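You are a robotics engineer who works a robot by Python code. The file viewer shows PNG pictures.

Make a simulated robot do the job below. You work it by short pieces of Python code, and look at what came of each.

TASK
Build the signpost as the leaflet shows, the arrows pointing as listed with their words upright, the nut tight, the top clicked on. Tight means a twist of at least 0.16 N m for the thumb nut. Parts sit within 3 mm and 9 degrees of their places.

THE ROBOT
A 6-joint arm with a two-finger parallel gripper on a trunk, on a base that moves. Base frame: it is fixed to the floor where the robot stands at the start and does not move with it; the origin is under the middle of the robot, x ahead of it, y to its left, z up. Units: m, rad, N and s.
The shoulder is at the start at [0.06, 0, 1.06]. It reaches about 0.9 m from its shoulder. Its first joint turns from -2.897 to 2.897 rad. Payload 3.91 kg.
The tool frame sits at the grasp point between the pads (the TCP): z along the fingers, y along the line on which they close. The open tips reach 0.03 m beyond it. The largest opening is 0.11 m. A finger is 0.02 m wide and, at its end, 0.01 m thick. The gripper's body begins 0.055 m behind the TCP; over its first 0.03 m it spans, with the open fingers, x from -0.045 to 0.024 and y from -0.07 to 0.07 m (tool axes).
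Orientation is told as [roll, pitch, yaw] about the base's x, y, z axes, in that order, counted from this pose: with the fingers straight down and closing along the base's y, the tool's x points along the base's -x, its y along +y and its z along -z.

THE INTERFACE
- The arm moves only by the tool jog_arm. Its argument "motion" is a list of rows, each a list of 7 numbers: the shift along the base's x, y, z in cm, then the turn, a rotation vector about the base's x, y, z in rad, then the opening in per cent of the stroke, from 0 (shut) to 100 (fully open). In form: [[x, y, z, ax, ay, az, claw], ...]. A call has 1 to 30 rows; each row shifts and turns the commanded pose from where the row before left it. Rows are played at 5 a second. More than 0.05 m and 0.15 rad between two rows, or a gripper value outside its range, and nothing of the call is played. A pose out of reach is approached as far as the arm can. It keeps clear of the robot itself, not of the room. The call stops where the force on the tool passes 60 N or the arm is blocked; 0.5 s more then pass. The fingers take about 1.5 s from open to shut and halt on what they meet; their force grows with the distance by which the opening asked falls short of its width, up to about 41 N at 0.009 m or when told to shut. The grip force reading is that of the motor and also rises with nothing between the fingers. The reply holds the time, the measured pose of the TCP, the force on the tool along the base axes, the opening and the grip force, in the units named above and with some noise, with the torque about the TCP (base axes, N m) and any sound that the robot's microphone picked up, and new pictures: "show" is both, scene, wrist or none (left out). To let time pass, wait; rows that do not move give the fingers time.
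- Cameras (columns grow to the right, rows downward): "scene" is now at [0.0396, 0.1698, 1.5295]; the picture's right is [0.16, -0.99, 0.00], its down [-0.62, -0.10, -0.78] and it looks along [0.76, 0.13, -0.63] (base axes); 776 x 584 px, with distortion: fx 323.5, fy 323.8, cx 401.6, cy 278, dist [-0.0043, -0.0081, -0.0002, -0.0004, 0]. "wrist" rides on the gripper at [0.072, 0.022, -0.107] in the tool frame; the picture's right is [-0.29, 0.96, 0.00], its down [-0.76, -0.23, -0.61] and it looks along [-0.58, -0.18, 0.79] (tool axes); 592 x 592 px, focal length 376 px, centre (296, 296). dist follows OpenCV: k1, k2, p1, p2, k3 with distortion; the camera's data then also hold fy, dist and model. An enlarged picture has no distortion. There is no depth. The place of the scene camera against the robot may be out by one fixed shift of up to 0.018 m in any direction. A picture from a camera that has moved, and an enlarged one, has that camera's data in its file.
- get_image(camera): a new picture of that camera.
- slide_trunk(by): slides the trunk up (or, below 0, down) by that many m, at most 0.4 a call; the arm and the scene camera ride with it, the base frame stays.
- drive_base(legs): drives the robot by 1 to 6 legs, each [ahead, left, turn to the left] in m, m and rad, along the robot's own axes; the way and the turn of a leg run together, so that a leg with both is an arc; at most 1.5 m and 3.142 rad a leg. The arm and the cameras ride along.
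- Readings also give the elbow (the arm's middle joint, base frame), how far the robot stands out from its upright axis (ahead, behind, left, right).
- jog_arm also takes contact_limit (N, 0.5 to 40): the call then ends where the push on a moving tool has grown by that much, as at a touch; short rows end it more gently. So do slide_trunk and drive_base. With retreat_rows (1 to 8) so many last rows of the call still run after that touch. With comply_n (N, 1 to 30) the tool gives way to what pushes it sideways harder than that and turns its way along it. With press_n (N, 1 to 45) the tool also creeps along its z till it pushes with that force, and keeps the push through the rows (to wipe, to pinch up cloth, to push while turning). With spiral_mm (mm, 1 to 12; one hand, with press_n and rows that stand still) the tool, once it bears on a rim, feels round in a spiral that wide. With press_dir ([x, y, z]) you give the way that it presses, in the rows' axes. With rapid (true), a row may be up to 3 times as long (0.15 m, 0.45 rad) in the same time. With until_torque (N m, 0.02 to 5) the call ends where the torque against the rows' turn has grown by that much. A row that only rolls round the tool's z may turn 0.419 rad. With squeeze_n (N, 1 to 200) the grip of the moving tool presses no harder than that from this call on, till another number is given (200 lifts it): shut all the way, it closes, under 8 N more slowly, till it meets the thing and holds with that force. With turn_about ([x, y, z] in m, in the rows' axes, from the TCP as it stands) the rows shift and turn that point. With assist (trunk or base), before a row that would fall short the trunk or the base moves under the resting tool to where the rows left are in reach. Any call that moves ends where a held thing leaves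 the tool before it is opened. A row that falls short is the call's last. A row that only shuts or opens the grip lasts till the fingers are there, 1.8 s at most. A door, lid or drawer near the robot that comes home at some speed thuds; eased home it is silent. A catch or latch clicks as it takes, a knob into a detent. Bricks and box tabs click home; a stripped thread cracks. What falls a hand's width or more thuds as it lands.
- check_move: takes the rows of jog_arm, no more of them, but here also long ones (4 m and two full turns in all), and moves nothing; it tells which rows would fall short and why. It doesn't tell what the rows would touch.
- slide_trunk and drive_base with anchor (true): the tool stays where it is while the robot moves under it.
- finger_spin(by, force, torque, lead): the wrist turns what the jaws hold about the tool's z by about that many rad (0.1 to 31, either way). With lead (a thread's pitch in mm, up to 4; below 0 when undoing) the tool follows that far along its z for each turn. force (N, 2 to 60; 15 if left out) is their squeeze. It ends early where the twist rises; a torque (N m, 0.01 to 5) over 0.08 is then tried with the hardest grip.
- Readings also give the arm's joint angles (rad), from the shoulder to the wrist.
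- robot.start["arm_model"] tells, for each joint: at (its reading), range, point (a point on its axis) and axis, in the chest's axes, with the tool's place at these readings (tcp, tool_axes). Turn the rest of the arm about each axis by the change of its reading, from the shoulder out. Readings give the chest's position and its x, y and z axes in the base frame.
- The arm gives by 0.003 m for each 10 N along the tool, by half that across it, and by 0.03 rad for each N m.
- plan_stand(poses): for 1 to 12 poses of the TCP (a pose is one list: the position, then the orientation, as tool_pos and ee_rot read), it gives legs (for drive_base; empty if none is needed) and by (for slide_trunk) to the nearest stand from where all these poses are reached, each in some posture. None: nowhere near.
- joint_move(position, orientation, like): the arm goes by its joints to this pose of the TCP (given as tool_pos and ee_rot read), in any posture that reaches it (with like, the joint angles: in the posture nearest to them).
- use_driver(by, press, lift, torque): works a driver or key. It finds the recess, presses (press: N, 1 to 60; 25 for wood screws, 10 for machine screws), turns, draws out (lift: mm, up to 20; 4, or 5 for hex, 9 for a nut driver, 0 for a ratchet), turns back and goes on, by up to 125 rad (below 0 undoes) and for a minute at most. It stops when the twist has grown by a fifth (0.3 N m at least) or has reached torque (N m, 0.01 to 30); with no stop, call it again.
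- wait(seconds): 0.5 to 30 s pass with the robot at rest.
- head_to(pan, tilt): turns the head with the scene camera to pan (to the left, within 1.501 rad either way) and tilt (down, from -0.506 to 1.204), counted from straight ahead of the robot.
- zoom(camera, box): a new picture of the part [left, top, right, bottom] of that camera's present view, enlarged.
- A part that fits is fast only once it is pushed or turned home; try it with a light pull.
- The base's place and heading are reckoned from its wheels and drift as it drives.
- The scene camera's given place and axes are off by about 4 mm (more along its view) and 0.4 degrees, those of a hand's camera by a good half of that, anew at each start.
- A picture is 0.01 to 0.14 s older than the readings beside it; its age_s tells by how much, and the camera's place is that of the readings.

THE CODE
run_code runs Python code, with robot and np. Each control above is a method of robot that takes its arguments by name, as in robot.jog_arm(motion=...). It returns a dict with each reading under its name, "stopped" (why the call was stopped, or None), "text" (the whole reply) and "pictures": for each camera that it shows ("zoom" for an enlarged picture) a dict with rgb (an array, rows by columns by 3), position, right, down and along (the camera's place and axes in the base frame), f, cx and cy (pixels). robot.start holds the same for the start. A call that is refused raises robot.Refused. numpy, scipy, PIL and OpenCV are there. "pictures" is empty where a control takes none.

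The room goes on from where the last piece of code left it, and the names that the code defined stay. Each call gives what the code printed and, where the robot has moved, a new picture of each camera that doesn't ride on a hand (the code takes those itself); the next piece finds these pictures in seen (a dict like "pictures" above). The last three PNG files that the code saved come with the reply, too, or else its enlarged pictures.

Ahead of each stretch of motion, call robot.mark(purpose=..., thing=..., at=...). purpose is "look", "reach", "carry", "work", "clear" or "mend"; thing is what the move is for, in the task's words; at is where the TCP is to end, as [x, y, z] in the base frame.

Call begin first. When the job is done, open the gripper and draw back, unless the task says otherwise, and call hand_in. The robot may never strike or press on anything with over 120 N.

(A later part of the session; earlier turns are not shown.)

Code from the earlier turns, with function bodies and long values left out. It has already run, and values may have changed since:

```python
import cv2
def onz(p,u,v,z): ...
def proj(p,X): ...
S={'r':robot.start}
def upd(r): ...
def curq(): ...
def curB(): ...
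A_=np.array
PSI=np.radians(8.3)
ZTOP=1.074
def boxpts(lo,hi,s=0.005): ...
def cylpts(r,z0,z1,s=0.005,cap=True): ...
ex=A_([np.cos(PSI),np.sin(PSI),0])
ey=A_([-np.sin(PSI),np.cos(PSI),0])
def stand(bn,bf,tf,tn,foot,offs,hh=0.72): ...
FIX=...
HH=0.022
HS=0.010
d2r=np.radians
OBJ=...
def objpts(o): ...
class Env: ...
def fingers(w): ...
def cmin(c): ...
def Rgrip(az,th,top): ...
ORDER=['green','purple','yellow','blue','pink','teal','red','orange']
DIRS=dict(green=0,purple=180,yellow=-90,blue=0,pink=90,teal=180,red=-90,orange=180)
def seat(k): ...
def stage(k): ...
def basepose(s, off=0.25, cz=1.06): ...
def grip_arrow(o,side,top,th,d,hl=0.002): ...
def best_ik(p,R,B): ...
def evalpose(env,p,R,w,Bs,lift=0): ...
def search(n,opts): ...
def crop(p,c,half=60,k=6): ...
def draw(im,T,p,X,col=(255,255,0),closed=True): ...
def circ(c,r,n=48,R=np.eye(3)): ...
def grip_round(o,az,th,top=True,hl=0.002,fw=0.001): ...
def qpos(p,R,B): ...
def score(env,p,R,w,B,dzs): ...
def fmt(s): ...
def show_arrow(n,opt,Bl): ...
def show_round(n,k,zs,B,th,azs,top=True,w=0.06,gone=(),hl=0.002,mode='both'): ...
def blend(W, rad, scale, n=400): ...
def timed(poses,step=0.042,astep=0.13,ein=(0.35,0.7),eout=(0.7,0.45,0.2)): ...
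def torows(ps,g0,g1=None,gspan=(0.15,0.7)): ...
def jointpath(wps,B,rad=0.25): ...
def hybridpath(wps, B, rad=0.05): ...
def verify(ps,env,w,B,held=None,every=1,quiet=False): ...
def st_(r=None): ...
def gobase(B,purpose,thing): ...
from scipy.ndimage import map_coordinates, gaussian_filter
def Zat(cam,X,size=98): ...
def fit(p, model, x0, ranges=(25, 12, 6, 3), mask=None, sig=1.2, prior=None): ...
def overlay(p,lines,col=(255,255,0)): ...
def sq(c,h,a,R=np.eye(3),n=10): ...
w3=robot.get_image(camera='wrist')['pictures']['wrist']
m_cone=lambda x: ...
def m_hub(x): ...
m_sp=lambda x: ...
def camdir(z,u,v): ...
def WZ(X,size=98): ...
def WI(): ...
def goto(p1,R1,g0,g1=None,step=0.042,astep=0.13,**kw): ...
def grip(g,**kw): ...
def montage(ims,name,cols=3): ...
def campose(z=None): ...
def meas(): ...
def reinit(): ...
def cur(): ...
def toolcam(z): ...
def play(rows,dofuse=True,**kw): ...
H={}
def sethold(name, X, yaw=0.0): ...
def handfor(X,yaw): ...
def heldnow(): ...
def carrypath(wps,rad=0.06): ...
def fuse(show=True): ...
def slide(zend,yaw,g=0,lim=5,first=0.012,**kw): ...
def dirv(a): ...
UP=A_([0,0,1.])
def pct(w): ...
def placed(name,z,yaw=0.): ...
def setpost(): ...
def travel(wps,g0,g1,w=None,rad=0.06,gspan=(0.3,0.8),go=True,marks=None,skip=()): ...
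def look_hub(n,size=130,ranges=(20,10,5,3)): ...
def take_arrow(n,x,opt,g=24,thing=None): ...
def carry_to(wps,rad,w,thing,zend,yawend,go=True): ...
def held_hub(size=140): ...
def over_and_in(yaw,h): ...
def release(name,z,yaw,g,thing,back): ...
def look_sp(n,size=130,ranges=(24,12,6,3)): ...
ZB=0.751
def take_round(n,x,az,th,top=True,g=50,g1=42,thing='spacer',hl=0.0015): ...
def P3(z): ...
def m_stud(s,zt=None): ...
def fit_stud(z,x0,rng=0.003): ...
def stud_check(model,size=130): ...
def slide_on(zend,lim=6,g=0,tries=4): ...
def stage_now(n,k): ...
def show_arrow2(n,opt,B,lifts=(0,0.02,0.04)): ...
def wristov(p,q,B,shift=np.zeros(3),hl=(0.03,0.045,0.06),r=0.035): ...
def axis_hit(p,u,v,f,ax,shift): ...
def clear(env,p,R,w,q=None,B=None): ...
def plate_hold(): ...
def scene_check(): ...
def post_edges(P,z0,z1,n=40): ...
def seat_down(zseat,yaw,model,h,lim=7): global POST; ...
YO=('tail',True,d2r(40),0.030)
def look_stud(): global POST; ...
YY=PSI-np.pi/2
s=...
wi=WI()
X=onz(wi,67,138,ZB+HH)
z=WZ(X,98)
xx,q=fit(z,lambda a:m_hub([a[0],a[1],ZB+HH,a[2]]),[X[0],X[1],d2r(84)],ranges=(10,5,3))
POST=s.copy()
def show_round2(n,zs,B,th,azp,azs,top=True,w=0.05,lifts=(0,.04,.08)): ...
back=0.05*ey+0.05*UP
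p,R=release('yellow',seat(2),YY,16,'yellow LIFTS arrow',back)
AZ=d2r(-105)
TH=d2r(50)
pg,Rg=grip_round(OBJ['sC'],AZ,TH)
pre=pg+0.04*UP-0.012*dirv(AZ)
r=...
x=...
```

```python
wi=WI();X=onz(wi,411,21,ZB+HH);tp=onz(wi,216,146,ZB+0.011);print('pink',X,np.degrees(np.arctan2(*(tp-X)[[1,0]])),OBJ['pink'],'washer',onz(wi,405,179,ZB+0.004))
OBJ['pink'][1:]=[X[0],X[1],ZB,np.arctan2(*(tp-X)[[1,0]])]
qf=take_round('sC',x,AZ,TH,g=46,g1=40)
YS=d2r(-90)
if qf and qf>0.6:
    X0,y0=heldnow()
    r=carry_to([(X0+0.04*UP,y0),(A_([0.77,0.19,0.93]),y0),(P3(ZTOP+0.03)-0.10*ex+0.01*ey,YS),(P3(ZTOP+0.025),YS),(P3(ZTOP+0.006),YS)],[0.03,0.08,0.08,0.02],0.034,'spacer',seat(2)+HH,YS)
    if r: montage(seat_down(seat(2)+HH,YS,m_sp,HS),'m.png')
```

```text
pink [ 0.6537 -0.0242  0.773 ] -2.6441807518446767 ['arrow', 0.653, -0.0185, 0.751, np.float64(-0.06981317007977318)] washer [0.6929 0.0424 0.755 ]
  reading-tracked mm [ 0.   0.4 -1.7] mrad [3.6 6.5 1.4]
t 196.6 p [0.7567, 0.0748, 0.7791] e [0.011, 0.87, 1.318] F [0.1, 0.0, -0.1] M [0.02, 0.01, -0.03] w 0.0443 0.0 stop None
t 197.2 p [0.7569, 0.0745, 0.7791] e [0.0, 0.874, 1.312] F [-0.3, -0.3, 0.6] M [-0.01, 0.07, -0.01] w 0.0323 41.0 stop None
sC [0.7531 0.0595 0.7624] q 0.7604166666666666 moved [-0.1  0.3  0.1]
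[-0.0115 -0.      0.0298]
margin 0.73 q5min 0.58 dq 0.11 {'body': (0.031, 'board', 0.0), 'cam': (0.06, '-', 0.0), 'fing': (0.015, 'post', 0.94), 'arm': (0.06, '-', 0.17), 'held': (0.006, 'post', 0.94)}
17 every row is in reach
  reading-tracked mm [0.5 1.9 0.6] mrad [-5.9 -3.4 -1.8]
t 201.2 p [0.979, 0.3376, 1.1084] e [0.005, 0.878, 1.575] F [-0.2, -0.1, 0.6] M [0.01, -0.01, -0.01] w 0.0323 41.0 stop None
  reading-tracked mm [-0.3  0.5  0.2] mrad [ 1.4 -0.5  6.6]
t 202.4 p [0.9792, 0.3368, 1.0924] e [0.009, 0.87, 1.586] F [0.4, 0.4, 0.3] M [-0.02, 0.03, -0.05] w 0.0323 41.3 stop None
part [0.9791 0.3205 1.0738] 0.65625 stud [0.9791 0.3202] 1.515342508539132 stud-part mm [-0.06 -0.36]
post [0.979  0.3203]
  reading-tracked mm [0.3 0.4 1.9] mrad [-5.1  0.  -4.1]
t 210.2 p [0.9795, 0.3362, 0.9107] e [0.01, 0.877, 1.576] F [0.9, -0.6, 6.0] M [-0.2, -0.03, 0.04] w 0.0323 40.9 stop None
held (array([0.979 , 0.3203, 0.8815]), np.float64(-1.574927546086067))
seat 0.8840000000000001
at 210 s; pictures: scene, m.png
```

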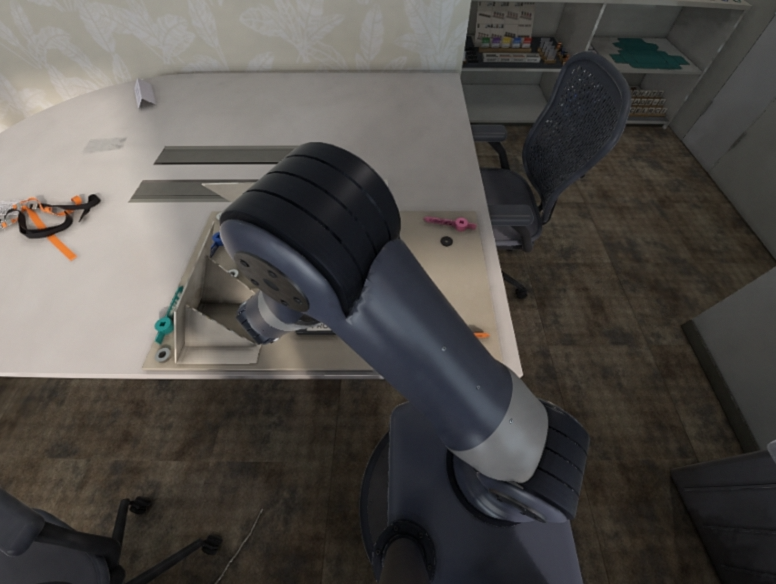

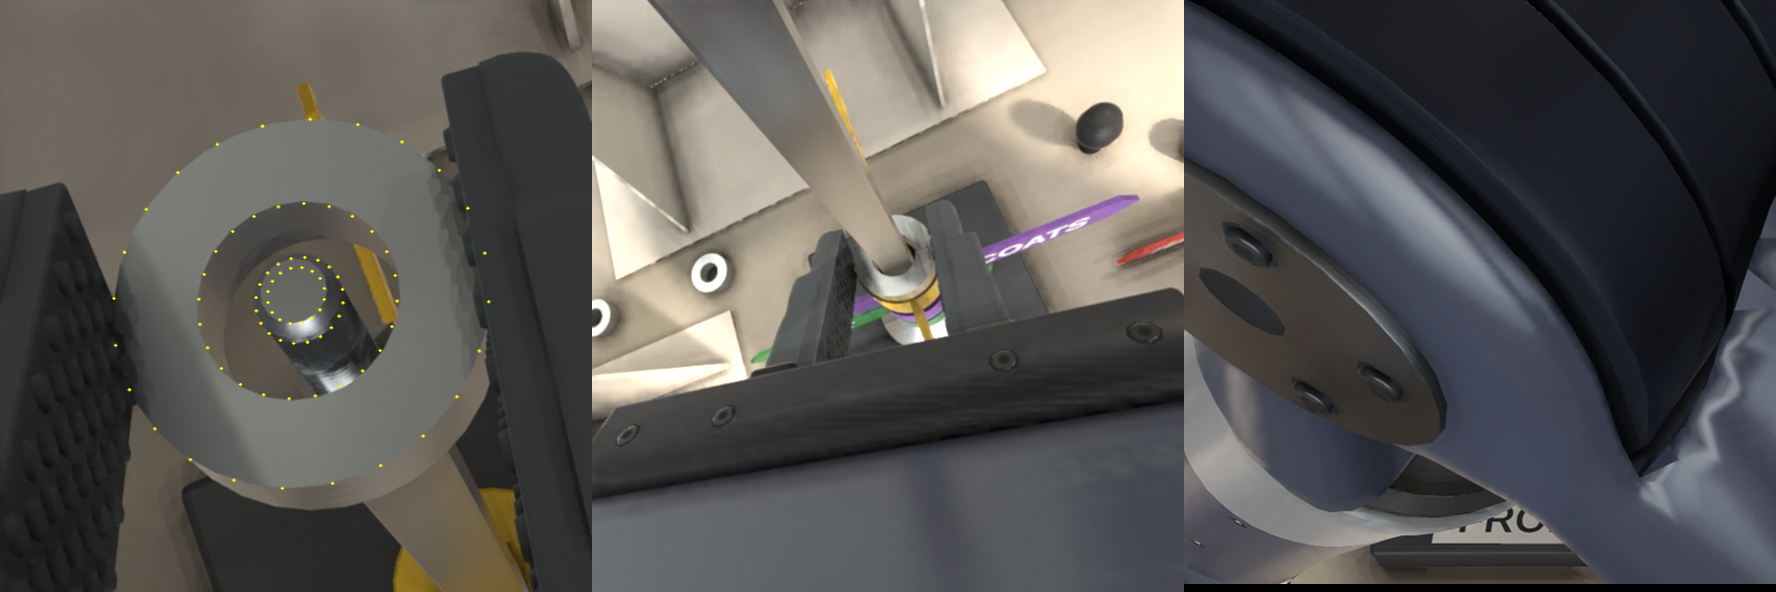

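```python
for n,v in dict(teal=(1.375,0.434),sG=(1.342,0.503)).items(): OBJ[n][1:3]=v
SAVE={a:list(b) for a,b in OBJ.items()}
OBJ['sC'][1:]=[*POST,seat(2)+HH,0]
for cz in (1.06,1.14):
    B=basepose(0.05,0.25,cz);print('cz',cz)
    for o in [('blade',True,25,.055),('blade',True,30,.045),('blade',True,35,.035)]: show_arrow2('blue',o,B,lifts=(0,.05,.1))
    show_arrow2('teal',('tail',True,40,.03),B,lifts=(0,.05,.1))
B=basepose(0.05,0.25,1.06)
show_round2('sG',seat(3)+HH,B,50,[-150,-130,-110,-95,-80],[-150,-130,-110,-60,-40,-20,8])
show_round2('sD',seat(4)+HH,B,50,[-90,-75,-60,-45,-30,-10,10],[])
OBJ.pop('blue')
show_round2('sF',seat(5)+HH,B,50,[-120,-105,-90,-75],[])
show_round2('sF',seat(5)+HH,B,30,[-120,-105,-90],[])
show_round2('sE',seat(5)+HH,B,50,[-150,-130,-10,10],[])
show_round2('sE',seat(6)+HH,B,0,[-120,-100,-82,-60,-40,8,98],[])
show_round2('sE',seat(6)+HH,B,0,[-120,-100,-82,-60,-40,8,98],[],top=False)
OBJ.update(SAVE)
```

```text
cz 1.06
blue ('blade', True, 25, 0.055) | pick m0.84 q5 0.64 c0.040 body:list [-33, 37, -105] f 0.060 - | place m0.54 q5 0.94 c0.028 cam:post [-30, 54, -54]
blue ('blade', True, 30, 0.045) | pick m0.83 q5 0.61 c0.040 body:list [-43, 35, -96] f 0.060 - | place m0.53 q5 0.99 c0.033 cam:post [-35, 56, -49]
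blue ('blade', True, 35, 0.035) | pick m0.82 q5 0.60 c0.039 body:list [-53, 34, -86] f 0.060 - | place m0.51 q5 1.03 c0.029 arm:list [-39, 59, -45]
teal ('tail', True, 40, 0.03) | pick m0.83 q5 0.65 c0.032 body:list [-86, 37, -30] f 0.009 sG | place m0.48 q5 1.22 c0.054 body:list [-40, 70, -49]
cz 1.14
blue ('blade', True, 25, 0.055) | pick m0.67 q5 0.57 c0.040 body:list [-37, 33, -100] f 0.060 - | place m0.76 q5 0.76 c0.028 cam:post [-36, 44, -45]
blue ('blade', True, 30, 0.045) | pick m0.66 q5 0.55 c0.040 body:list [-48, 32, -89] f 0.060 - | place m0.73 q5 0.82 c0.033 cam:post [-41, 47, -40]
blue ('blade', True, 35, 0.035) | pick m0.64 q5 0.55 c0.039 body:list [-59, 32, -79] f 0.060 - | place m0.71 q5 0.88 c0.029 arm:list [-45, 50, -36]
teal ('tail', True, 40, 0.03) | pick m0.78 q5 0.65 c0.032 body:list [-94, 37, -19] f 0.009 sG | place m0.67 q5 1.06 c0.054 body:list [-44, 61, -39]
sG 50 pick -150 m0.49 q5 1.43 c0.030 body:board [-30, 82, -24] f0.001 teal
sG 50 pick -130 m0.68 q5 1.24 c0.030 body:board [-42, 71, -27] f0.001 teal
sG 50 pick -110 m0.89 q5 1.04 c0.030 body:board [-58, 60, -26] f0.001 teal
sG 50 pick -95 m0.85 q5 0.92 c0.030 body:board [-74, 53, -21] f0.005 list
sG 50 pick -80 m0.70 q5 0.84 c0.030 body:board [-95, 49, -12] f0.004 list
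sG 50 place -150 m0.63 q5 0.97 c0.024 arm:list [-68, 56, -38]
sG 50 place -130 m0.45 q5 0.77 c0.034 body:post [-91, 44, -33]
sG 50 place -110 m0.30 q5 0.48 c0.034 body:post [-128, 35, -21]
sG 50 place -60 m0.36 q5 0.64 c0.034 body:post [109, 39, 28]
sG 50 place -40 m0.53 q5 0.86 c0.034 body:post [79, 49, 36]
sG 50 place -20 m0.62 q5 1.07 c0.034 body:post [60, 61, 39]
sG 50 place 8 m0.31 q5 1.35 c0.035 cam:post [42, 78, 36]
sD 50 pick -90 m0.39 q5 0.64 c-0.033 arm:list [-142, 44, -6] f0.017 list
sD 50 pick -75 m-0.06 q5 0.62 c0.001 body:list [-168, 46, -1] f0.008 list
sD 50 pick -60 m-0.06 q5 0.62 c0.001 body:green [167, 46, 1] f0.009 list
sD 50 pick -45 m0.39 q5 0.64 c0.001 body:green [142, 44, 6] f0.019 list
sD 50 pick -30 m0.77 q5 0.71 c-0.021 arm:post [115, 44, 15] f0.028 list
sD 50 pick -10 m0.91 q5 0.86 c-0.046 arm:post [84, 49, 28] f0.030 leaflet
sD 50 pick 10 m0.85 q5 1.05 c-0.040 arm:post [61, 60, 35] f0.026 leaflet
sF 50 pick -120 none f0.060 -
sF 50 pick -105 m0.22 q5 0.96 c-0.031 arm:list [-54, 55, -93] f0.060 -
sF 50 pick -90 m0.54 q5 0.63 c0.004 arm:list [-63, 36, -91] f0.060 -
sF 50 pick -75 m0.61 q5 0.34 c0.020 arm:list [-72, 20, -93] f0.060 -
sF 30 pick -120 none f0.060 -
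sF 30 pick -105 none f0.060 -
sF 30 pick -90 m0.15 q5 0.95 c-0.025 arm:list [-23, 54, -131] f0.060 -
sE 50 pick -150 m0.61 q5 1.33 c0.002 body:list [-47, 76, -43] f0.002 list
sE 50 pick -130 m0.80 q5 1.06 c0.001 body:list [-61, 61, -42] f0.002 list
sE 50 pick -10 m0.90 q5 0.74 c0.001 body:list [98, 43, 29] f0.023 list
sE 50 pick 10 m0.84 q5 0.94 c0.011 body:leaflet [71, 54, 39] f0.035 list
sE 0 pick -120 m0.95 q5 0.77 c0.001 body:list [0, 44, -115] f0.027 list
sE 0 pick -100 m0.65 q5 0.77 c0.001 body:list [0, 44, -135] f0.034 list
sE 0 pick -82 m0.33 q5 0.77 c0.001 cam:leaflet [0, 44, -153] f0.026 list
sE 0 pick -60 m-0.05 q5 0.77 c0.001 body:list [0, 44, -175] f0.012 list
sE 0 pick -40 m0.12 q5 0.77 c0.001 body:list [0, 44, 165] f0.002 list
sE 0 pick 8 m0.95 q5 0.77 c0.002 body:list [0, 44, 117] f0.003 list
sE 0 pick 98 m0.95 q5 0.77 c0.004 body:list [0, 44, 27] f0.026 list
sE 0 pick -120 m0.95 q5 0.77 c0.001 body:list [0, 44, 65] f0.027 list
sE 0 pick -100 m0.95 q5 0.77 c0.002 body:list [0, 44, 45] f0.034 list
sE 0 pick -82 m0.95 q5 0.77 c0.004 body:list [0, 44, 27] f0.026 list
sE 0 pick -60 m0.95 q5 0.77 c0.001 cam:list [0, 44, 5] f0.012 list
sE 0 pick -40 m0.95 q5 0.77 c0.001 cam:list [0, 44, -15] f0.002 list
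sE 0 pick 8 m0.95 q5 0.77 c0.002 cam:list [0, 44, -63] f0.003 list
sE 0 pick 98 m0.33 q5 0.77 c0.001 cam:leaflet [0, 44, -153] f0.026 list
at 210 s; pictures: none, as the robot has not moved
```

```python
FIX['list']=stand((1.306,0.515,0.751),(1.340,0.307,0.751),(1.187,0.288,1.018),(1.156,0.495,1.018),-ex*0.185,(0.043,0.165))
SAVE={a:list(b) for a,b in OBJ.items()}
OBJ['sC'][1:]=[*POST,seat(2)+HH,0]
def put(n): k=ORDER.index(n);OBJ[n][1:]=[*POST,seat(k),PSI+d2r(DIRS[n])]
def search_round(n,ths,azs,Bl,w=0.044,top=(True,),N=4):
    env=Env(OBJ,skip=(n,))
    for th in ths:
        res=[]
        for tp in top:
          for az in azs:
            p1,R1=grip_round(OBJ[n],d2r(az),d2r(th),tp);c0=clear(env,p1,R1,w);f=c0.pop('fing');c0.pop('arm')
            if cmin(c0)[0]<0.006 or f[0]<0.003: continue
            for s,cz in Bl:
                sc=score(env,p1,R1,w,basepose(s,0.25,cz),(0,0.025))
                if sc and sc[0]>0.15 and sc[1]>0.25: res.append((min(sc[2],f[0]*2.5),az,tp,s,cz,fmt(sc),'f%.3f %s'%f))
        res.sort(key=lambda a:-a[0])
        for a in res[:N]: print(n,th,*a[1:])
put('blue')
BLs=[(-0.1,1.06),(0.05,1.06),(0.05,1.14),(-0.1,1.14)]
search_round('sF',[50,45],range(-100,-50,8),[(0.05,1.06),(0.05,1.14),(0.1,1.14)],N=3)
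search_round('sG',[50],range(-180,-40,10),BLs,N=3)
put('pink')
search_round('sD',[15,25,35,45],range(-180,180,10),BLs,N=3)
put('teal')
search_round('sE',[10,20,30,40,50],range(-180,180,10),BLs,N=3)
search_round('sG',[50,35],range(-180,-40,10),BLs,N=3)
OBJ.update(SAVE)
```

```text
sF 50 -100 True 0.1 1.14 m0.35 q5 0.71 c0.030 body:board [-65, 41, -83] f0.060 -
sF 50 -92 True 0.1 1.14 m0.41 q5 0.56 c0.030 body:board [-73, 32, -80] f0.060 -
sF 50 -84 True 0.1 1.14 m0.45 q5 0.42 c0.030 body:board [-82, 24, -77] f0.060 -
sF 45 -100 True 0.1 1.14 m0.36 q5 0.72 c0.038 body:board [-55, 41, -93] f0.060 -
sF 45 -92 True 0.1 1.14 m0.42 q5 0.56 c0.038 body:board [-59, 32, -94] f0.060 -
sF 45 -84 True 0.1 1.14 m0.45 q5 0.42 c0.038 body:board [-64, 24, -96] f0.060 -
sG 50 -100 True -0.1 1.06 m0.75 q5 1.17 c0.030 body:board [-55, 67, -45] f0.004 list
sG 50 -100 True 0.05 1.06 m0.92 q5 0.96 c0.030 body:board [-68, 55, -23] f0.004 list
sG 50 -100 True 0.05 1.14 m0.70 q5 0.92 c0.030 body:board [-72, 53, -16] f0.004 list
sD 15 0 True 0.05 1.06 m1.04 q5 0.58 c0.029 body:list [27, 33, 84] f0.025 leaflet
sD 15 0 True 0.05 1.14 m0.84 q5 0.48 c0.029 body:list [33, 27, 77] f0.025 leaflet
sD 15 0 True -0.1 1.14 m0.79 q5 0.50 c0.029 body:list [27, 29, 100] f0.025 leaflet
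sD 25 10 True 0.05 1.14 m0.80 q5 0.63 c0.031 arm:post [46, 36, 52] f0.026 leaflet
sD 25 0 True 0.05 1.14 m0.82 q5 0.54 c0.027 body:blue [53, 31, 54] f0.024 leaflet
sD 25 0 True 0.05 1.06 m1.02 q5 0.62 c0.024 arm:post [45, 36, 64] f0.024 leaflet
sD 35 -180 True 0.05 1.14 m0.66 q5 1.12 c0.012 arm:list [-32, 64, -35] f0.027 leaflet
sD 35 20 True 0.05 1.14 m0.73 q5 0.87 c0.010 arm:post [47, 50, 40] f0.027 leaflet
sD 35 170 True 0.05 1.14 m0.63 q5 1.21 c0.008 arm:list [-26, 69, -31] f0.026 leaflet
sD 45 170 True 0.05 1.14 m0.53 q5 1.43 c0.011 body:leaflet [-30, 82, -30] f0.022 leaflet
sD 45 170 True 0.05 1.06 m0.50 q5 1.48 c0.009 arm:list [-30, 85, -32] f0.022 leaflet
sD 45 -180 True 0.05 1.06 m0.61 q5 1.37 c0.009 cam:list [-35, 79, -35] f0.024 leaflet
sE 10 110 True 0.05 1.14 m0.71 q5 0.94 c0.007 arm:leaflet [3, 54, 12] f0.025 list
sE 10 110 True 0.05 1.06 m0.88 q5 1.03 c0.007 arm:leaflet [3, 59, 13] f0.025 list
sE 10 60 True 0.05 1.14 m0.74 q5 0.81 c0.005 arm:leaflet [12, 46, 53] f0.039 list
sE 20 130 True 0.05 1.06 m0.67 q5 1.31 c0.008 cam:list [-2, 75, -4] f0.019 list
sE 20 130 True 0.05 1.14 m0.61 q5 1.23 c0.008 cam:list [-2, 70, -3] f0.019 list
sE 20 120 True 0.05 1.06 m0.67 q5 1.31 c0.008 arm:leaflet [2, 75, 4] f0.022 list
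sE 30 130 True 0.05 1.14 m0.46 q5 1.53 c0.026 arm:leaflet [-2, 88, -3] f0.022 list
sE 30 140 True 0.05 1.06 m0.41 q5 1.57 c0.025 cam:list [-6, 90, -11] f0.019 list
sE 30 140 True 0.05 1.14 m0.48 q5 1.51 c0.025 cam:list [-6, 87, -10] f0.019 list
sE 40 160 True 0.05 1.14 m0.29 q5 1.71 c0.028 body:list [-18, 98, -24] f0.015 list
sE 40 20 True -0.1 1.06 m0.79 q5 0.86 c0.023 arm:post [55, 49, 65] f0.043 list
sE 40 20 True -0.1 1.14 m0.61 q5 0.81 c0.022 arm:leaflet [59, 47, 61] f0.043 list
sE 50 -180 True 0.05 1.14 m0.26 q5 1.74 c0.024 arm:list [-31, 100, -36] f0.007 list
sE 50 10 True 0.05 1.06 m0.84 q5 0.94 c0.011 body:leaflet [71, 54, 39] f0.040 list
sE 50 10 True 0.05 1.14 m0.64 q5 0.91 c0.011 body:leaflet [74, 52, 34] f0.040 list
sG 50 -180 True 0.05 1.06 m0.34 q5 1.64 c0.030 body:board [-14, 94, -14] f0.022 list
sG 50 -180 True 0.05 1.14 m0.40 q5 1.59 c0.030 body:board [-14, 91, -13] f0.022 list
sG 50 -170 True 0.05 1.06 m0.40 q5 1.58 c0.030 body:board [-20, 91, -18] f0.026 list
sG 35 -170 True -0.1 1.06 m0.27 q5 1.71 c0.052 body:board [-13, 98, -21] f0.021 list
sG 35 -170 True 0.05 1.06 m0.71 q5 1.26 c0.052 body:board [-17, 72, -19] f0.021 list
sG 35 -170 True 0.05 1.14 m0.70 q5 1.17 c0.052 body:board [-17, 67, -17] f0.021 list
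at 210 s; pictures: none, as the robot has not moved
```

```python
SAVE={a:list(b) for a,b in OBJ.items()}
OBJ['sC'][1:]=[*POST,seat(2)+HH,0];put('blue')
for s,off,cz in [(0.06,0.25,1.06),(0.06,0.25,1.14),(0.06,0.23,1.10),(0.06,0.23,1.14)]:
    print(s,off,cz);show_round2('sF',seat(3)+HH,basepose(s,off,cz),48,[-90,-82,-75],[-135],lifts=(0,0.05,0.1))
for s,off,cz in [(-0.36,0.23,1.06),(-0.3,0.23,1.06),(-0.25,0.23,1.06),(-0.3,0.23,1.10),(-0.3,0.23,1.14),(-0.3,0.22,1.14)]:
    print(s,off,cz)
    for o in [('blade',True,20,.068),('blade',True,28,.048)]: show_arrow2('pink',o,basepose(s,off,cz),lifts=(0,.03))
OBJ.update(SAVE)
```

```text
0.06 0.25 1.06
sF 48 pick -90 m0.56 q5 0.61 c0.006 arm:list [-60, 35, -95] f0.060 -
sF 48 pick -82 m0.60 q5 0.46 c0.016 arm:list [-63, 26, -97] f0.060 -
sF 48 pick -75 m0.63 q5 0.33 c0.023 arm:list [-65, 19, -100] f0.060 -
sF 48 place -135 m0.49 q5 0.77 c0.029 cam:post [-84, 44, -38]
0.06 0.25 1.14
sF 48 pick -90 m0.35 q5 0.60 c0.031 arm:list [-61, 35, -93] f0.060 -
sF 48 pick -82 m0.40 q5 0.45 c0.034 body:board [-66, 26, -93] f0.060 -
sF 48 pick -75 m0.43 q5 0.32 c0.031 arm:list [-71, 18, -94] f0.060 -
sF 48 place -135 m0.49 q5 0.77 c0.029 cam:post [-100, 45, -15]
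0.06 0.23 1.1
sF 48 pick -90 m0.51 q5 0.59 c0.033 arm:list [-66, 34, -86] f0.060 -
sF 48 pick -82 m0.55 q5 0.44 c0.034 body:board [-73, 25, -85] f0.060 -
sF 48 pick -75 m0.57 q5 0.32 c0.034 body:board [-79, 18, -84] f0.060 -
sF 48 place -135 m0.43 q5 0.78 c0.029 cam:post [-94, 44, -23]
0.06 0.23 1.14
sF 48 pick -90 m0.41 q5 0.58 c0.034 body:board [-67, 33, -85] f0.060 -
sF 48 pick -82 m0.45 q5 0.44 c0.034 body:board [-74, 25, -83] f0.060 -
sF 48 pick -75 m0.48 q5 0.32 c0.034 body:board [-82, 18, -81] f0.060 -
sF 48 place -135 m0.43 q5 0.77 c0.029 cam:post [-102, 46, -11]
-0.36 0.23 1.06
pink ('blade', True, 20, 0.068) | pick m0.24 q5 1.45 c0.038 arm:leaflet [-19, 83, -64] f 0.034 washer | place m0.80 q5 0.78 c0.031 cam:post [-25, 44, -101]
pink ('blade', True, 28, 0.048) | pick m0.16 q5 1.54 c0.030 arm:leaflet [-26, 88, -63] f 0.029 washer | place m0.87 q5 0.74 c0.034 cam:post [-38, 42, -90]
-0.3 0.23 1.06
pink ('blade', True, 20, 0.068) | pick m0.34 q5 1.37 c0.028 arm:leaflet [-19, 79, -68] f 0.034 washer | place m0.79 q5 0.69 c0.031 cam:post [-27, 39, -104]
pink ('blade', True, 28, 0.048) | pick m0.29 q5 1.44 c0.020 arm:leaflet [-27, 82, -66] f 0.029 washer | place m0.76 q5 0.64 c0.034 cam:post [-42, 37, -90]
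-0.25 0.23 1.06
pink ('blade', True, 20, 0.068) | pick m0.38 q5 1.33 c0.018 arm:leaflet [-20, 76, -71] f 0.034 washer | place m0.66 q5 0.62 c0.031 cam:post [-28, 36, -107]
pink ('blade', True, 28, 0.048) | pick m0.34 q5 1.38 c0.009 arm:leaflet [-28, 79, -69] f 0.029 washer | place m0.63 q5 0.57 c0.034 cam:post [-44, 33, -91]
-0.3 0.23 1.1
pink ('blade', True, 20, 0.068) | pick m0.28 q5 1.35 c0.028 arm:leaflet [-20, 77, -67] f 0.034 washer | place m0.76 q5 0.58 c0.031 cam:post [-31, 33, -98]
pink ('blade', True, 28, 0.048) | pick m0.21 q5 1.43 c0.020 arm:leaflet [-27, 82, -66] f 0.029 washer | place m0.74 q5 0.56 c0.034 cam:post [-49, 32, -81]
-0.3 0.23 1.14
pink ('blade', True, 20, 0.068) | pick m0.16 q5 1.35 c0.028 arm:leaflet [-20, 77, -67] f 0.034 washer | place m0.75 q5 0.48 c0.031 cam:post [-38, 28, -90]
pink ('blade', True, 28, 0.048) | pick m0.06 q5 1.43 c0.020 arm:leaflet [-27, 83, -66] f 0.029 washer | place m0.73 q5 0.49 c0.034 cam:post [-58, 28, -70]
-0.3 0.22 1.14
pink ('blade', True, 20, 0.068) | pick m0.29 q5 1.29 c0.030 arm:leaflet [-20, 74, -66] f 0.034 washer | place m0.73 q5 0.49 c0.031 cam:post [-39, 28, -88]
pink ('blade', True, 28, 0.048) | pick m0.22 q5 1.37 c0.020 arm:leaflet [-27, 79, -64] f 0.029 washer | place m0.72 q5 0.49 c0.034 cam:post [-59, 28, -68]
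at 210 s; pictures: none, as the robot has not moved
```

```python
print('chest front ahead',[( (onz(w3,u,v,z)[:2]-A_([0.7489,0.7135]))@(-ey[:2])) for u,v,z in [(105,170,0.895),(100,110,0.74),(100,110,0.6)]],'edge from post',(onz(w3,200,150,0.738)[:2]-POST)@ey[:2])
back=0.06*ey+0.2*UP
p,R=release('sC',seat(2)+HH,0,44,'spacer',back)
r=travel([(p+0.055*ey+0.04*UP,R),(p+0.06*ey+0.17*UP,R)],44,30,w=0.048,rad=0.04,gspan=(0.5,1.0))
if r:
    robot.mark(purpose='reach',thing='blue TOILETS arrow',at=(cur()[0]+0.04*UP).tolist())
    r=upd(robot.slide_trunk(by=0.04));st_()
    reinit();r=gobase(basepose(0.06,0.23),'reach','blue TOILETS arrow');S['scene']=r['pictures']['scene'];reinit();st_()
    montage([WI()['rgb'],Zat('scene',[*POST,0.85],100)['rgb']],'m.png')
```

```text
chest front ahead [np.float64(0.2051114630572454), np.float64(0.14811796528600982), np.float64(0.07685493687703811)] edge from post 0.16508936227249033
margin 0.89 q5min 0.85 dq 0.10 {'body': (0.036, 'post', 0.0), 'cam': (0.032, 'post', 0.0), 'fing': (0.005, 'yellow', 0.0), 'arm': (0.06, '-', 0.11)}
8 every row is in reach
  reading-tracked mm [-0.3 -0.8 -0.7] mrad [ 5.5  0.6 -0.6]
t 214.0 p [0.9707, 0.3954, 1.0787] e [0.012, 0.871, 1.577] F [-0.6, 0.3, 0.3] M [0.0, 0.01, 0.01] w 0.0329 0.1 stop None
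t 215.1 p [0.9699, 0.3952, 1.1188] e [0.013, 0.871, 1.579] F [-0.1, -0.5, -0.3] M [0.03, 0.01, 0.01] w 0.0329 0.1 stop None
None [0.9728, 0.7315, -1.424] [0.9731, 0.7316, 1.0995]
t 217.7 p [1.368, 0.4371, 1.1194] e [0.012, 0.87, 1.578] F [-0.1, -0.3, 0.3] M [0.05, -0.03, 0.03] w 0.0329 0.2 stop None
at 218 s; pictures: scene, m.png
```

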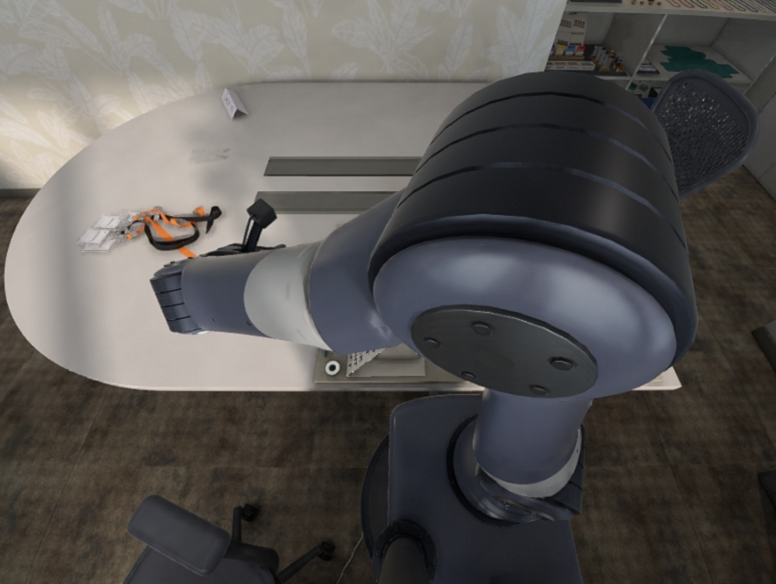

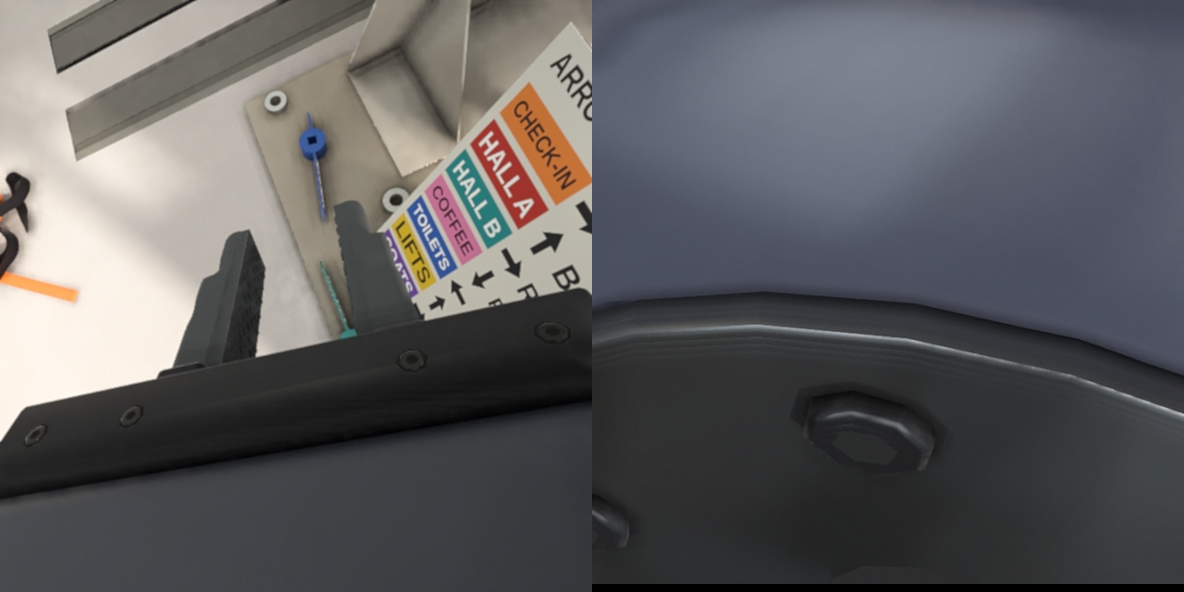

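```python
wi=WI()
print('blue',onz(wi,312,139,ZB+HH),OBJ['blue'],'F',onz(wi,275,100,ZB+HS),OBJ['sF'],'list top far',onz(wi,571,22,1.018),'leaf bottom far',onz(wi,348,70,0.752),'teal tip',onz(wi,322,262,ZB+0.011))
im=wi['rgb'].copy()
for a,b in [((1.340,0.307,0.751),(1.187,0.288,1.018)),((1.187,0.288,1.018),(1.156,0.495,1.018)),((1.296,0.030,0.75),(1.26,0.179,1.017))]:
    for u,v in proj(wi,np.linspace(a,b,40)): cv2.circle(im,(int(u),int(v)),1,(255,0,0),-1)
BO=('blade',True,d2r(30),0.046)
pg,Rg=grip_arrow(OBJ['blue'],*BO);pre=pg+0.03*UP+0.012*dirv(OBJ['blue'][4])
r=travel([(pre+A_([0.015,0.05,0.12]),Rg),(pre,Rg)],30,24,w=0.033,rad=0.08,marks=dict(purpose='reach',thing='blue TOILETS arrow',at=pg.tolist()))
if r:
    x,qf,im2=look_hub('blue',ranges=(36,18,8,4,3));montage([im,WI()['rgb'],im2],'m.png')
```

```text
blue [1.3652 0.1418 0.773 ] ['arrow', np.float64(1.3681809843218995), np.float64(0.1434311529450441), 0.751, np.float64(1.4888775914953625)] F [1.4066 0.0499 0.761 ] ['spacer', np.float64(1.4089009488222501), np.float64(0.051137986750179706), 0.751, 0] list top far [1.1865 0.2898 1.018 ] leaf bottom far [1.2909 0.0329 0.752 ] teal tip [1.3894 0.3179 0.762 ]
margin 0.86 q5min 0.57 dq 0.09 {'body': (0.042, 'list', 0.92), 'cam': (0.06, '-', 0.0), 'fing': (0.019, 'blue', 0.92), 'arm': (0.06, '-', 0.0)}
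12 every row is in reach
  reading-tracked mm [ 0.9  1.1 -0.6] mrad [-7.   3.7 -2.1]
t 221.1 p [1.3739, 0.2174, 0.8136] e [0.004, 0.531, 1.488] F [0.0, 0.2, 0.3] M [-0.01, -0.02, -0.04] w 0.0269 0.1 stop None
blue [1.3633 0.1421 0.7731 1.4942] 85.60987305509718 q 0.9886363636363636 moved [-4.9 -1.4  0.1]
at 221 s; pictures: scene, m.png
```

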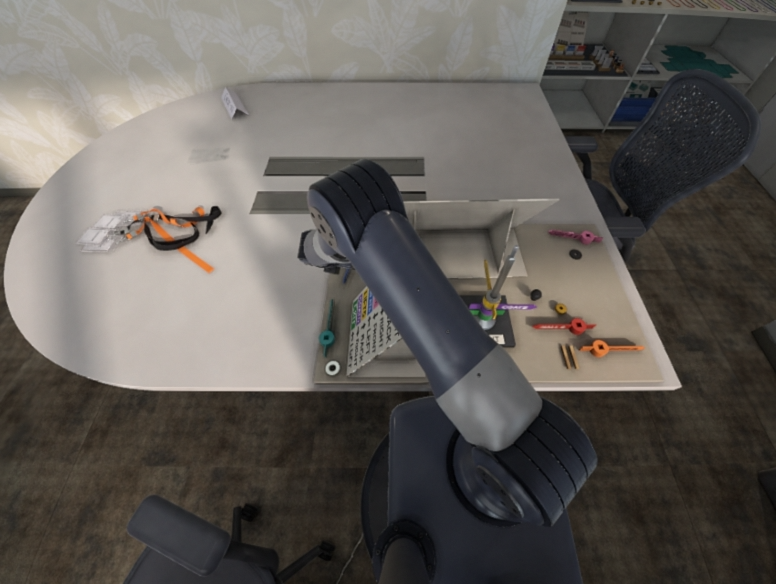

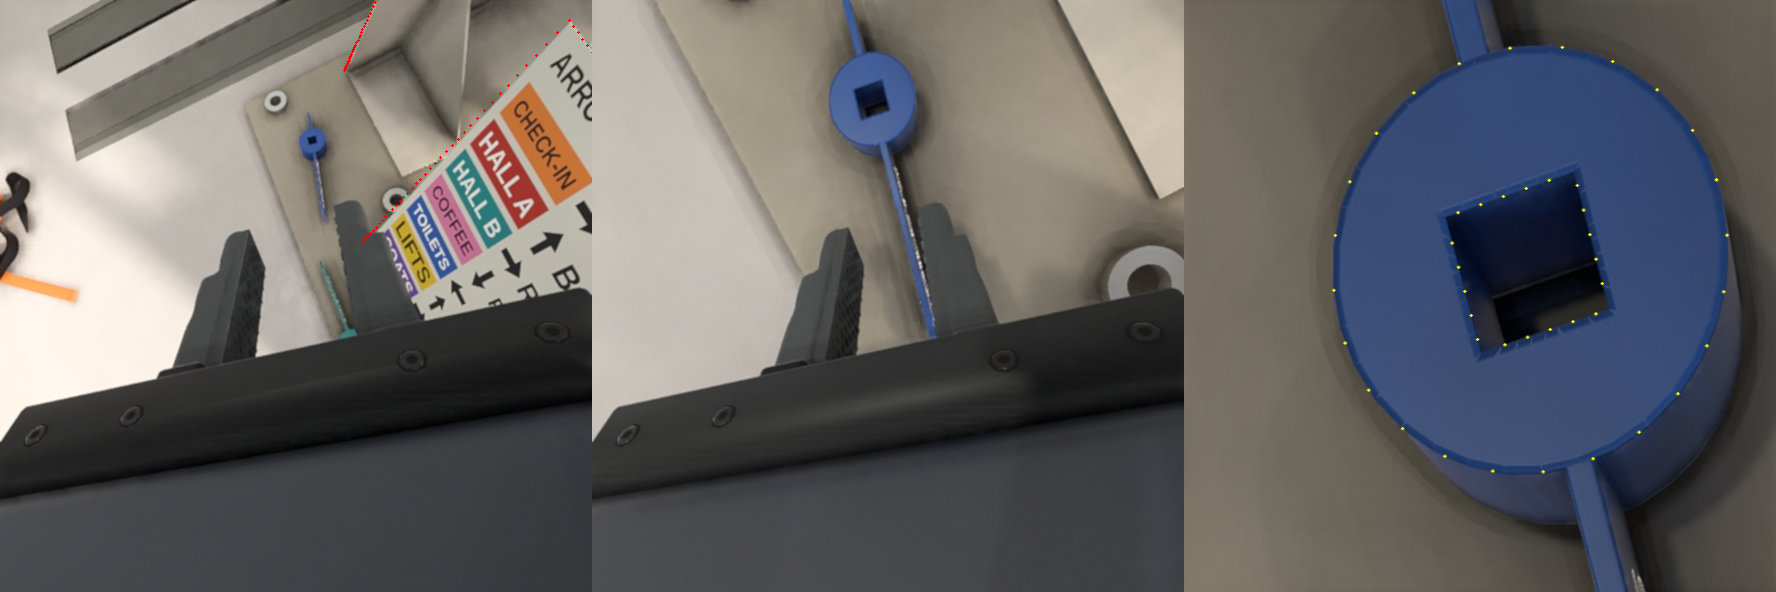

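```python
if take_arrow('blue',x,BO,thing='blue TOILETS arrow'):
    fuse();x,qf,im=look_hub('blue',140);sethold('blue',x[:3]-HH*UP,x[3]);print(H['c'])
    X0,y0=heldnow()
    if qf>0.6:
        r=carry_to([(X0+0.05*UP,y0),(X0+A_([-0.005,0.05,0.34]),y0-0.25),(P3(ZTOP+0.02)+0.16*ex-0.04*ey,PSI+0.3),(P3(ZTOP+0.012)+0.036*ex-0.014*ey,PSI)],[0.03,0.07,0.08],0.003,'blue TOILETS arrow',seat(3),PSI)
        if r:
            x,qf,zh=held_hub();s,q,im=look_stud()
            montage([WI()['rgb'],overlay(zh,m_hub(x)),im],'m.png')
```

```text
reading-tracked mm [-0.3 -0.3 -0.7] mrad [ 8.3 -4.4 -1.3]
t 222.9 p [1.3674, 0.2028, 0.7827] e [-0.004, 0.515, 1.491] F [0.4, -0.6, 0.1] M [-0.02, -0.02, 0.01] w 0.0187 0.1 stop None
t 223.7 p [1.3671, 0.203, 0.7826] e [-0.005, 0.512, 1.492] F [-0.6, -0.5, -0.4] M [-0.04, 0.0, 0.0] w 0.0018 41.0 stop None
  reading-tracked mm [-0.5  0.  -0.6] mrad [1.9 0.1 0.6]
blue [1.363  0.1429 0.773  1.4909] 85.42101782479804 q 0.9886363636363636 moved [-0.2  0.8 -0. ]
[0.0363 0.0001 0.0579]
margin 0.58 q5min 0.54 dq 0.12 {'body': (0.037, 'list', 0.0), 'cam': (0.06, '-', 0.0), 'fing': (0.06, '-', 0.0), 'arm': (0.06, '-', 0.1), 'held': (0.016, 'post', 0.95)}
19 every row is in reach
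  reading-tracked mm [ 0.2 -0.7  0.7] mrad [-2.8  3.5  4.7]
t 228.4 p [1.0765, 0.3197, 1.1195] e [-0.008, 0.516, 0.149] F [0.5, 0.5, -0.1] M [0.03, 0.03, 0.02] w 0.0018 41.0 stop None
held hub moved mm [0.2 0.1 0.2] deg 0.04 q 0.9545454545454546
stud [0.9825 0.3217] 1.5874285225219062 moved [3.5 1.4]
at 228 s; pictures: scene, m.png
```

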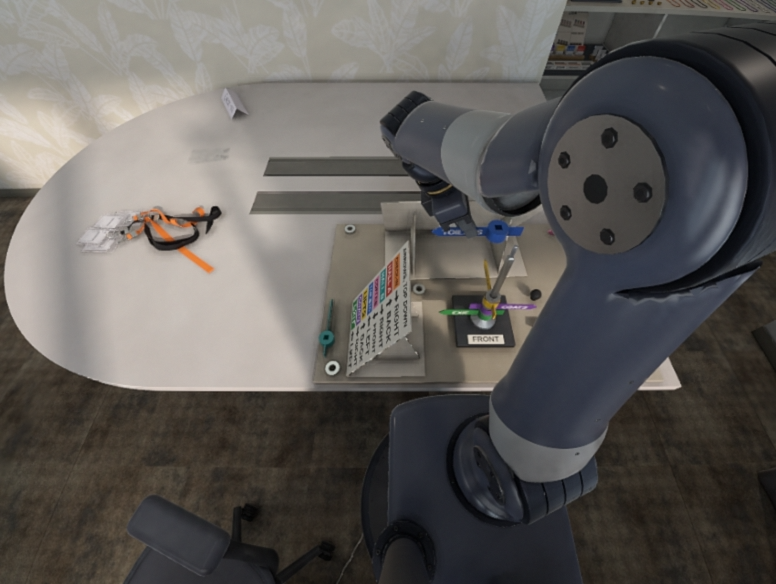

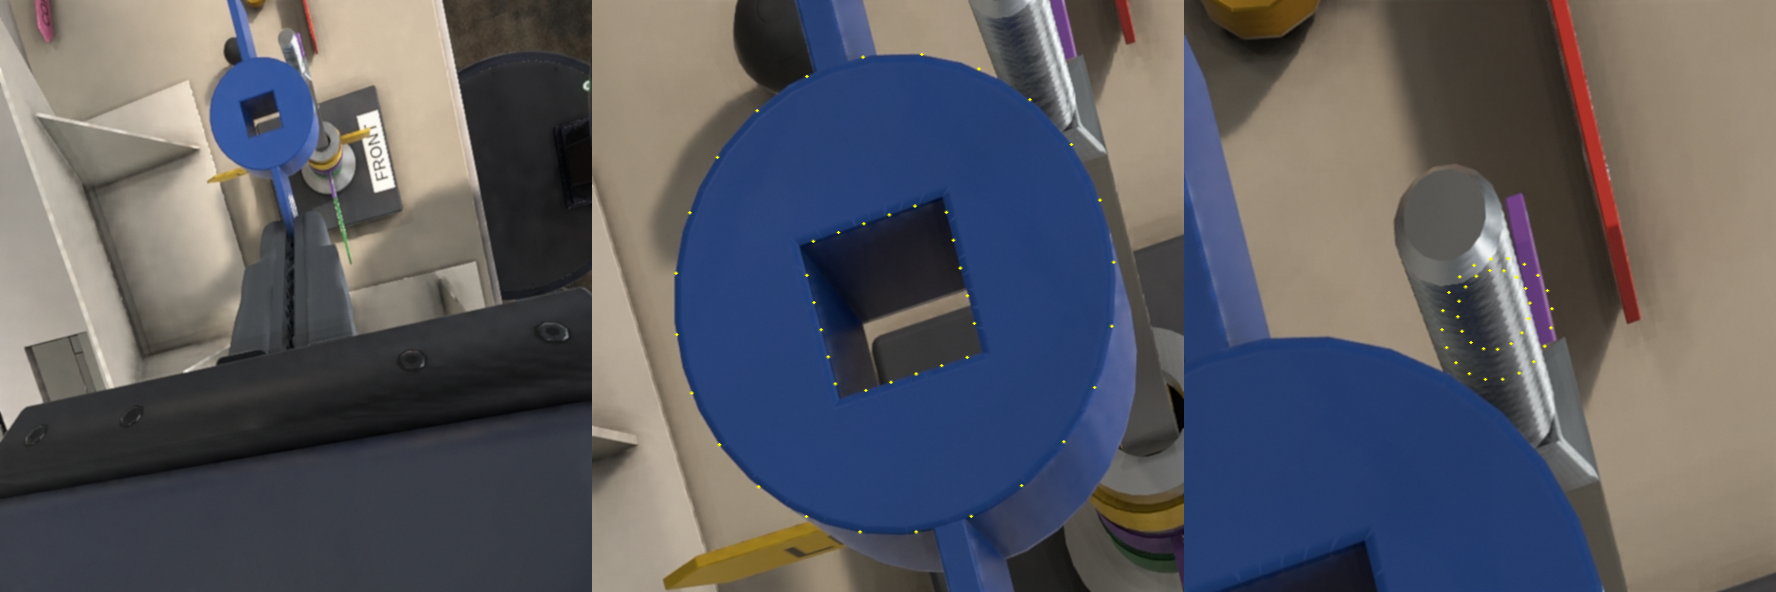

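```python
def fit_stud(z,x0,rng=0.003):
    img=gaussian_filter(z['rgb'].astype(float).mean(2),1.2);gy,gx=np.gradient(img);gm=np.hypot(gx,gy)
    L=m_stud(x0);q=[proj(z,l) for l in L];Nn=[]
    for a in q:
        t=np.roll(a,-1,0)-np.roll(a,1,0);t/=np.linalg.norm(t,axis=1)[:,None];Nn.append(np.c_[t[:,1],-t[:,0]])
    q=np.vstack(q);Nn=np.vstack(Nn);c0=proj(z,[*x0,ZTOP])[0];best=(-9,None)
    qi=proj(z,np.vstack([circ([*x0,ZTOP],0.0019,16),circ([*x0,ZTOP],0.001,8)]))
    for dx in np.arange(-rng,rng+1e-9,0.0001):
        Cs=A_([[x0[0]+dx,x0[1]+dy,ZTOP] for dy in np.arange(-rng,rng+1e-9,0.0001)]);sh=proj(z,Cs)-c0
        Q=q[None]+sh[:,None];g=np.abs(map_coordinates(gx,[Q[...,1],Q[...,0]],order=1)*Nn[:,0]+map_coordinates(gy,[Q[...,1],Q[...,0]],order=1)*Nn[:,1])
        Q=qi[None]+sh[:,None];gi=map_coordinates(gm,[Q[...,1],Q[...,0]],order=1)
        sc=np.sqrt(np.minimum(g,6)).mean(1)-np.sqrt(np.minimum(gi,6)).mean(1);k=sc.argmax()
        if sc[k]>best[0]: best=(sc[k],Cs[k,:2])
    return best[1],best[0]
z=WZ(P3(1.068),98);man=onz(z,263,219,ZTOP)[:2];s,q=fit_stud(z,POST,0.007);print(man,s,q)
def shift_world(d):
    global POST
    d3=A_([d[0],d[1],0.]);POST=POST+d
    for k in FIX: FIX[k]=FIX[k]+d3
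    for o in OBJ.values(): o[1]+=d[0];o[2]+=d[1]
shift_world(man-POST);print(POST)
montage(seat_down(seat(3),PSI,m_hub,HH),'m.png')
```

```text
[0.9761 0.3191] [0.9758 0.319 ] 1.1513211821717897
[0.9761 0.3191]
  reading-tracked mm [ 0.3 -1.  -1.1] mrad [-0.9  1.7 -3.8]
t 231.1 p [1.0351, 0.3272, 1.0833] e [-0.006, 0.516, 0.141] F [0.7, -0.1, -1.2] M [-0.01, -0.01, 0.0] w 0.0018 41.3 stop None
part [0.9762 0.3192 1.0741 0.1425] 0.9431818181818182 stud [0.9759 0.3198] 1.1109277230351173 stud-part mm [-0.29  0.63]
post [0.9758 0.3197]
  reading-tracked mm [0.7 0.6 1.6] mrad [0.4 2.8 2.6]
t 238.0 p [1.035, 0.3291, 0.9247] e [-0.003, 0.517, 0.148] F [-1.8, -0.9, 2.5] M [-0.03, 0.17, 0.04] w 0.0018 40.8 stop None
held (array([0.9758, 0.3197, 0.8915]), np.float64(0.14748710020899103))
seat 0.894
at 238 s; pictures: scene, m.png
```

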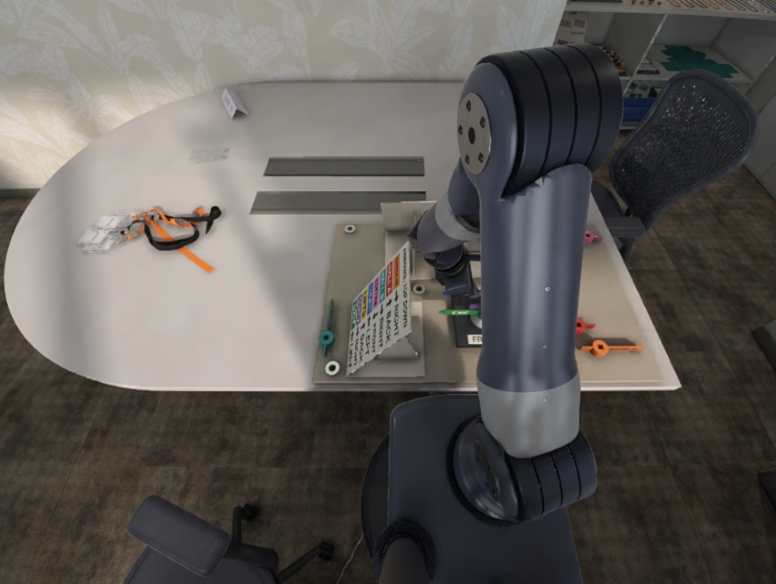

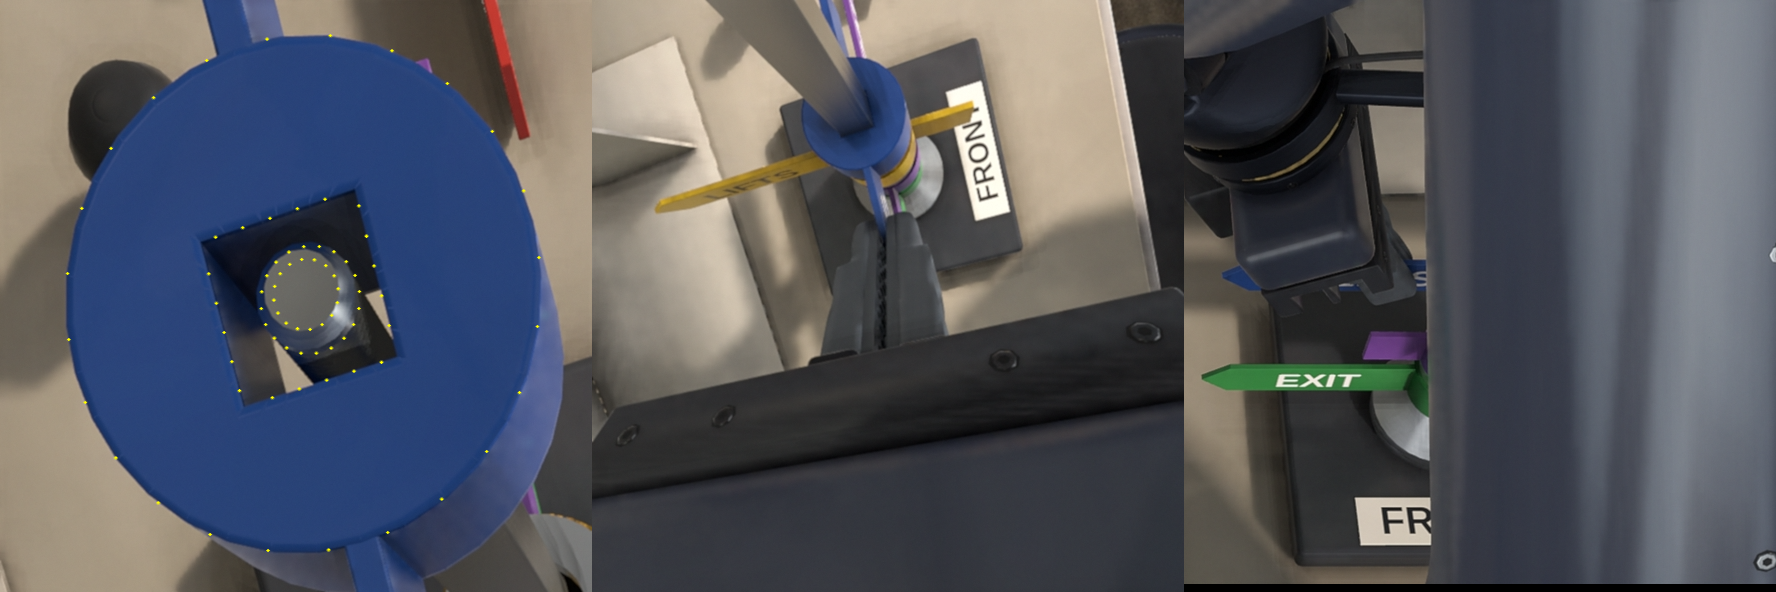

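```python
back=0.02*ex+0.18*UP
p,R=release('blue',seat(3),PSI,16,'blue TOILETS arrow',back)
OBJ['sF'][1:3]=[1.405,0.050]
AZ=d2r(-86);TH=d2r(48)
pg,Rg=grip_round(OBJ['sF'],AZ,TH);pre=pg+0.04*UP-0.012*dirv(AZ)
Rm=Rgrip(d2r(-120),d2r(42),True)
r=travel([(p+back,R),(A_([1.32,0.22,1.10]),Rm),(pre+0.08*UP+A_([0,0.03,0]),Rg),(pre,Rg)],16,46,w=0.04,rad=0.08,marks=dict(purpose='reach',thing='spacer',at=pg.tolist()))
if r:
    x,qf,im=look_sp('sF');montage([WI()['rgb'],im,Zat('scene',[*POST,0.87],100)['rgb']],'m.png')
```

```text
margin 0.64 q5min 0.52 dq 0.11 {'body': (0.037, 'blue', 0.0), 'cam': (0.032, 'post', 0.0), 'fing': (0.018, 'blue', 0.0), 'arm': (0.039, 'list', 0.0)}
21 every row is in reach
  reading-tracked mm [ 0.5 -0.4  0.3] mrad [ 6.5  6.  -5. ]
t 243.7 p [1.4032, 0.0771, 0.821] e [0.007, 0.831, 1.642] F [-0.7, 0.7, 0.1] M [0.01, -0.03, 0.0] w 0.0508 0.1 stop None
sF [1.4033 0.0521 0.7614] q 1.0 moved [-1.7  2.1  0.4]
at 244 s; pictures: scene, m.png
```

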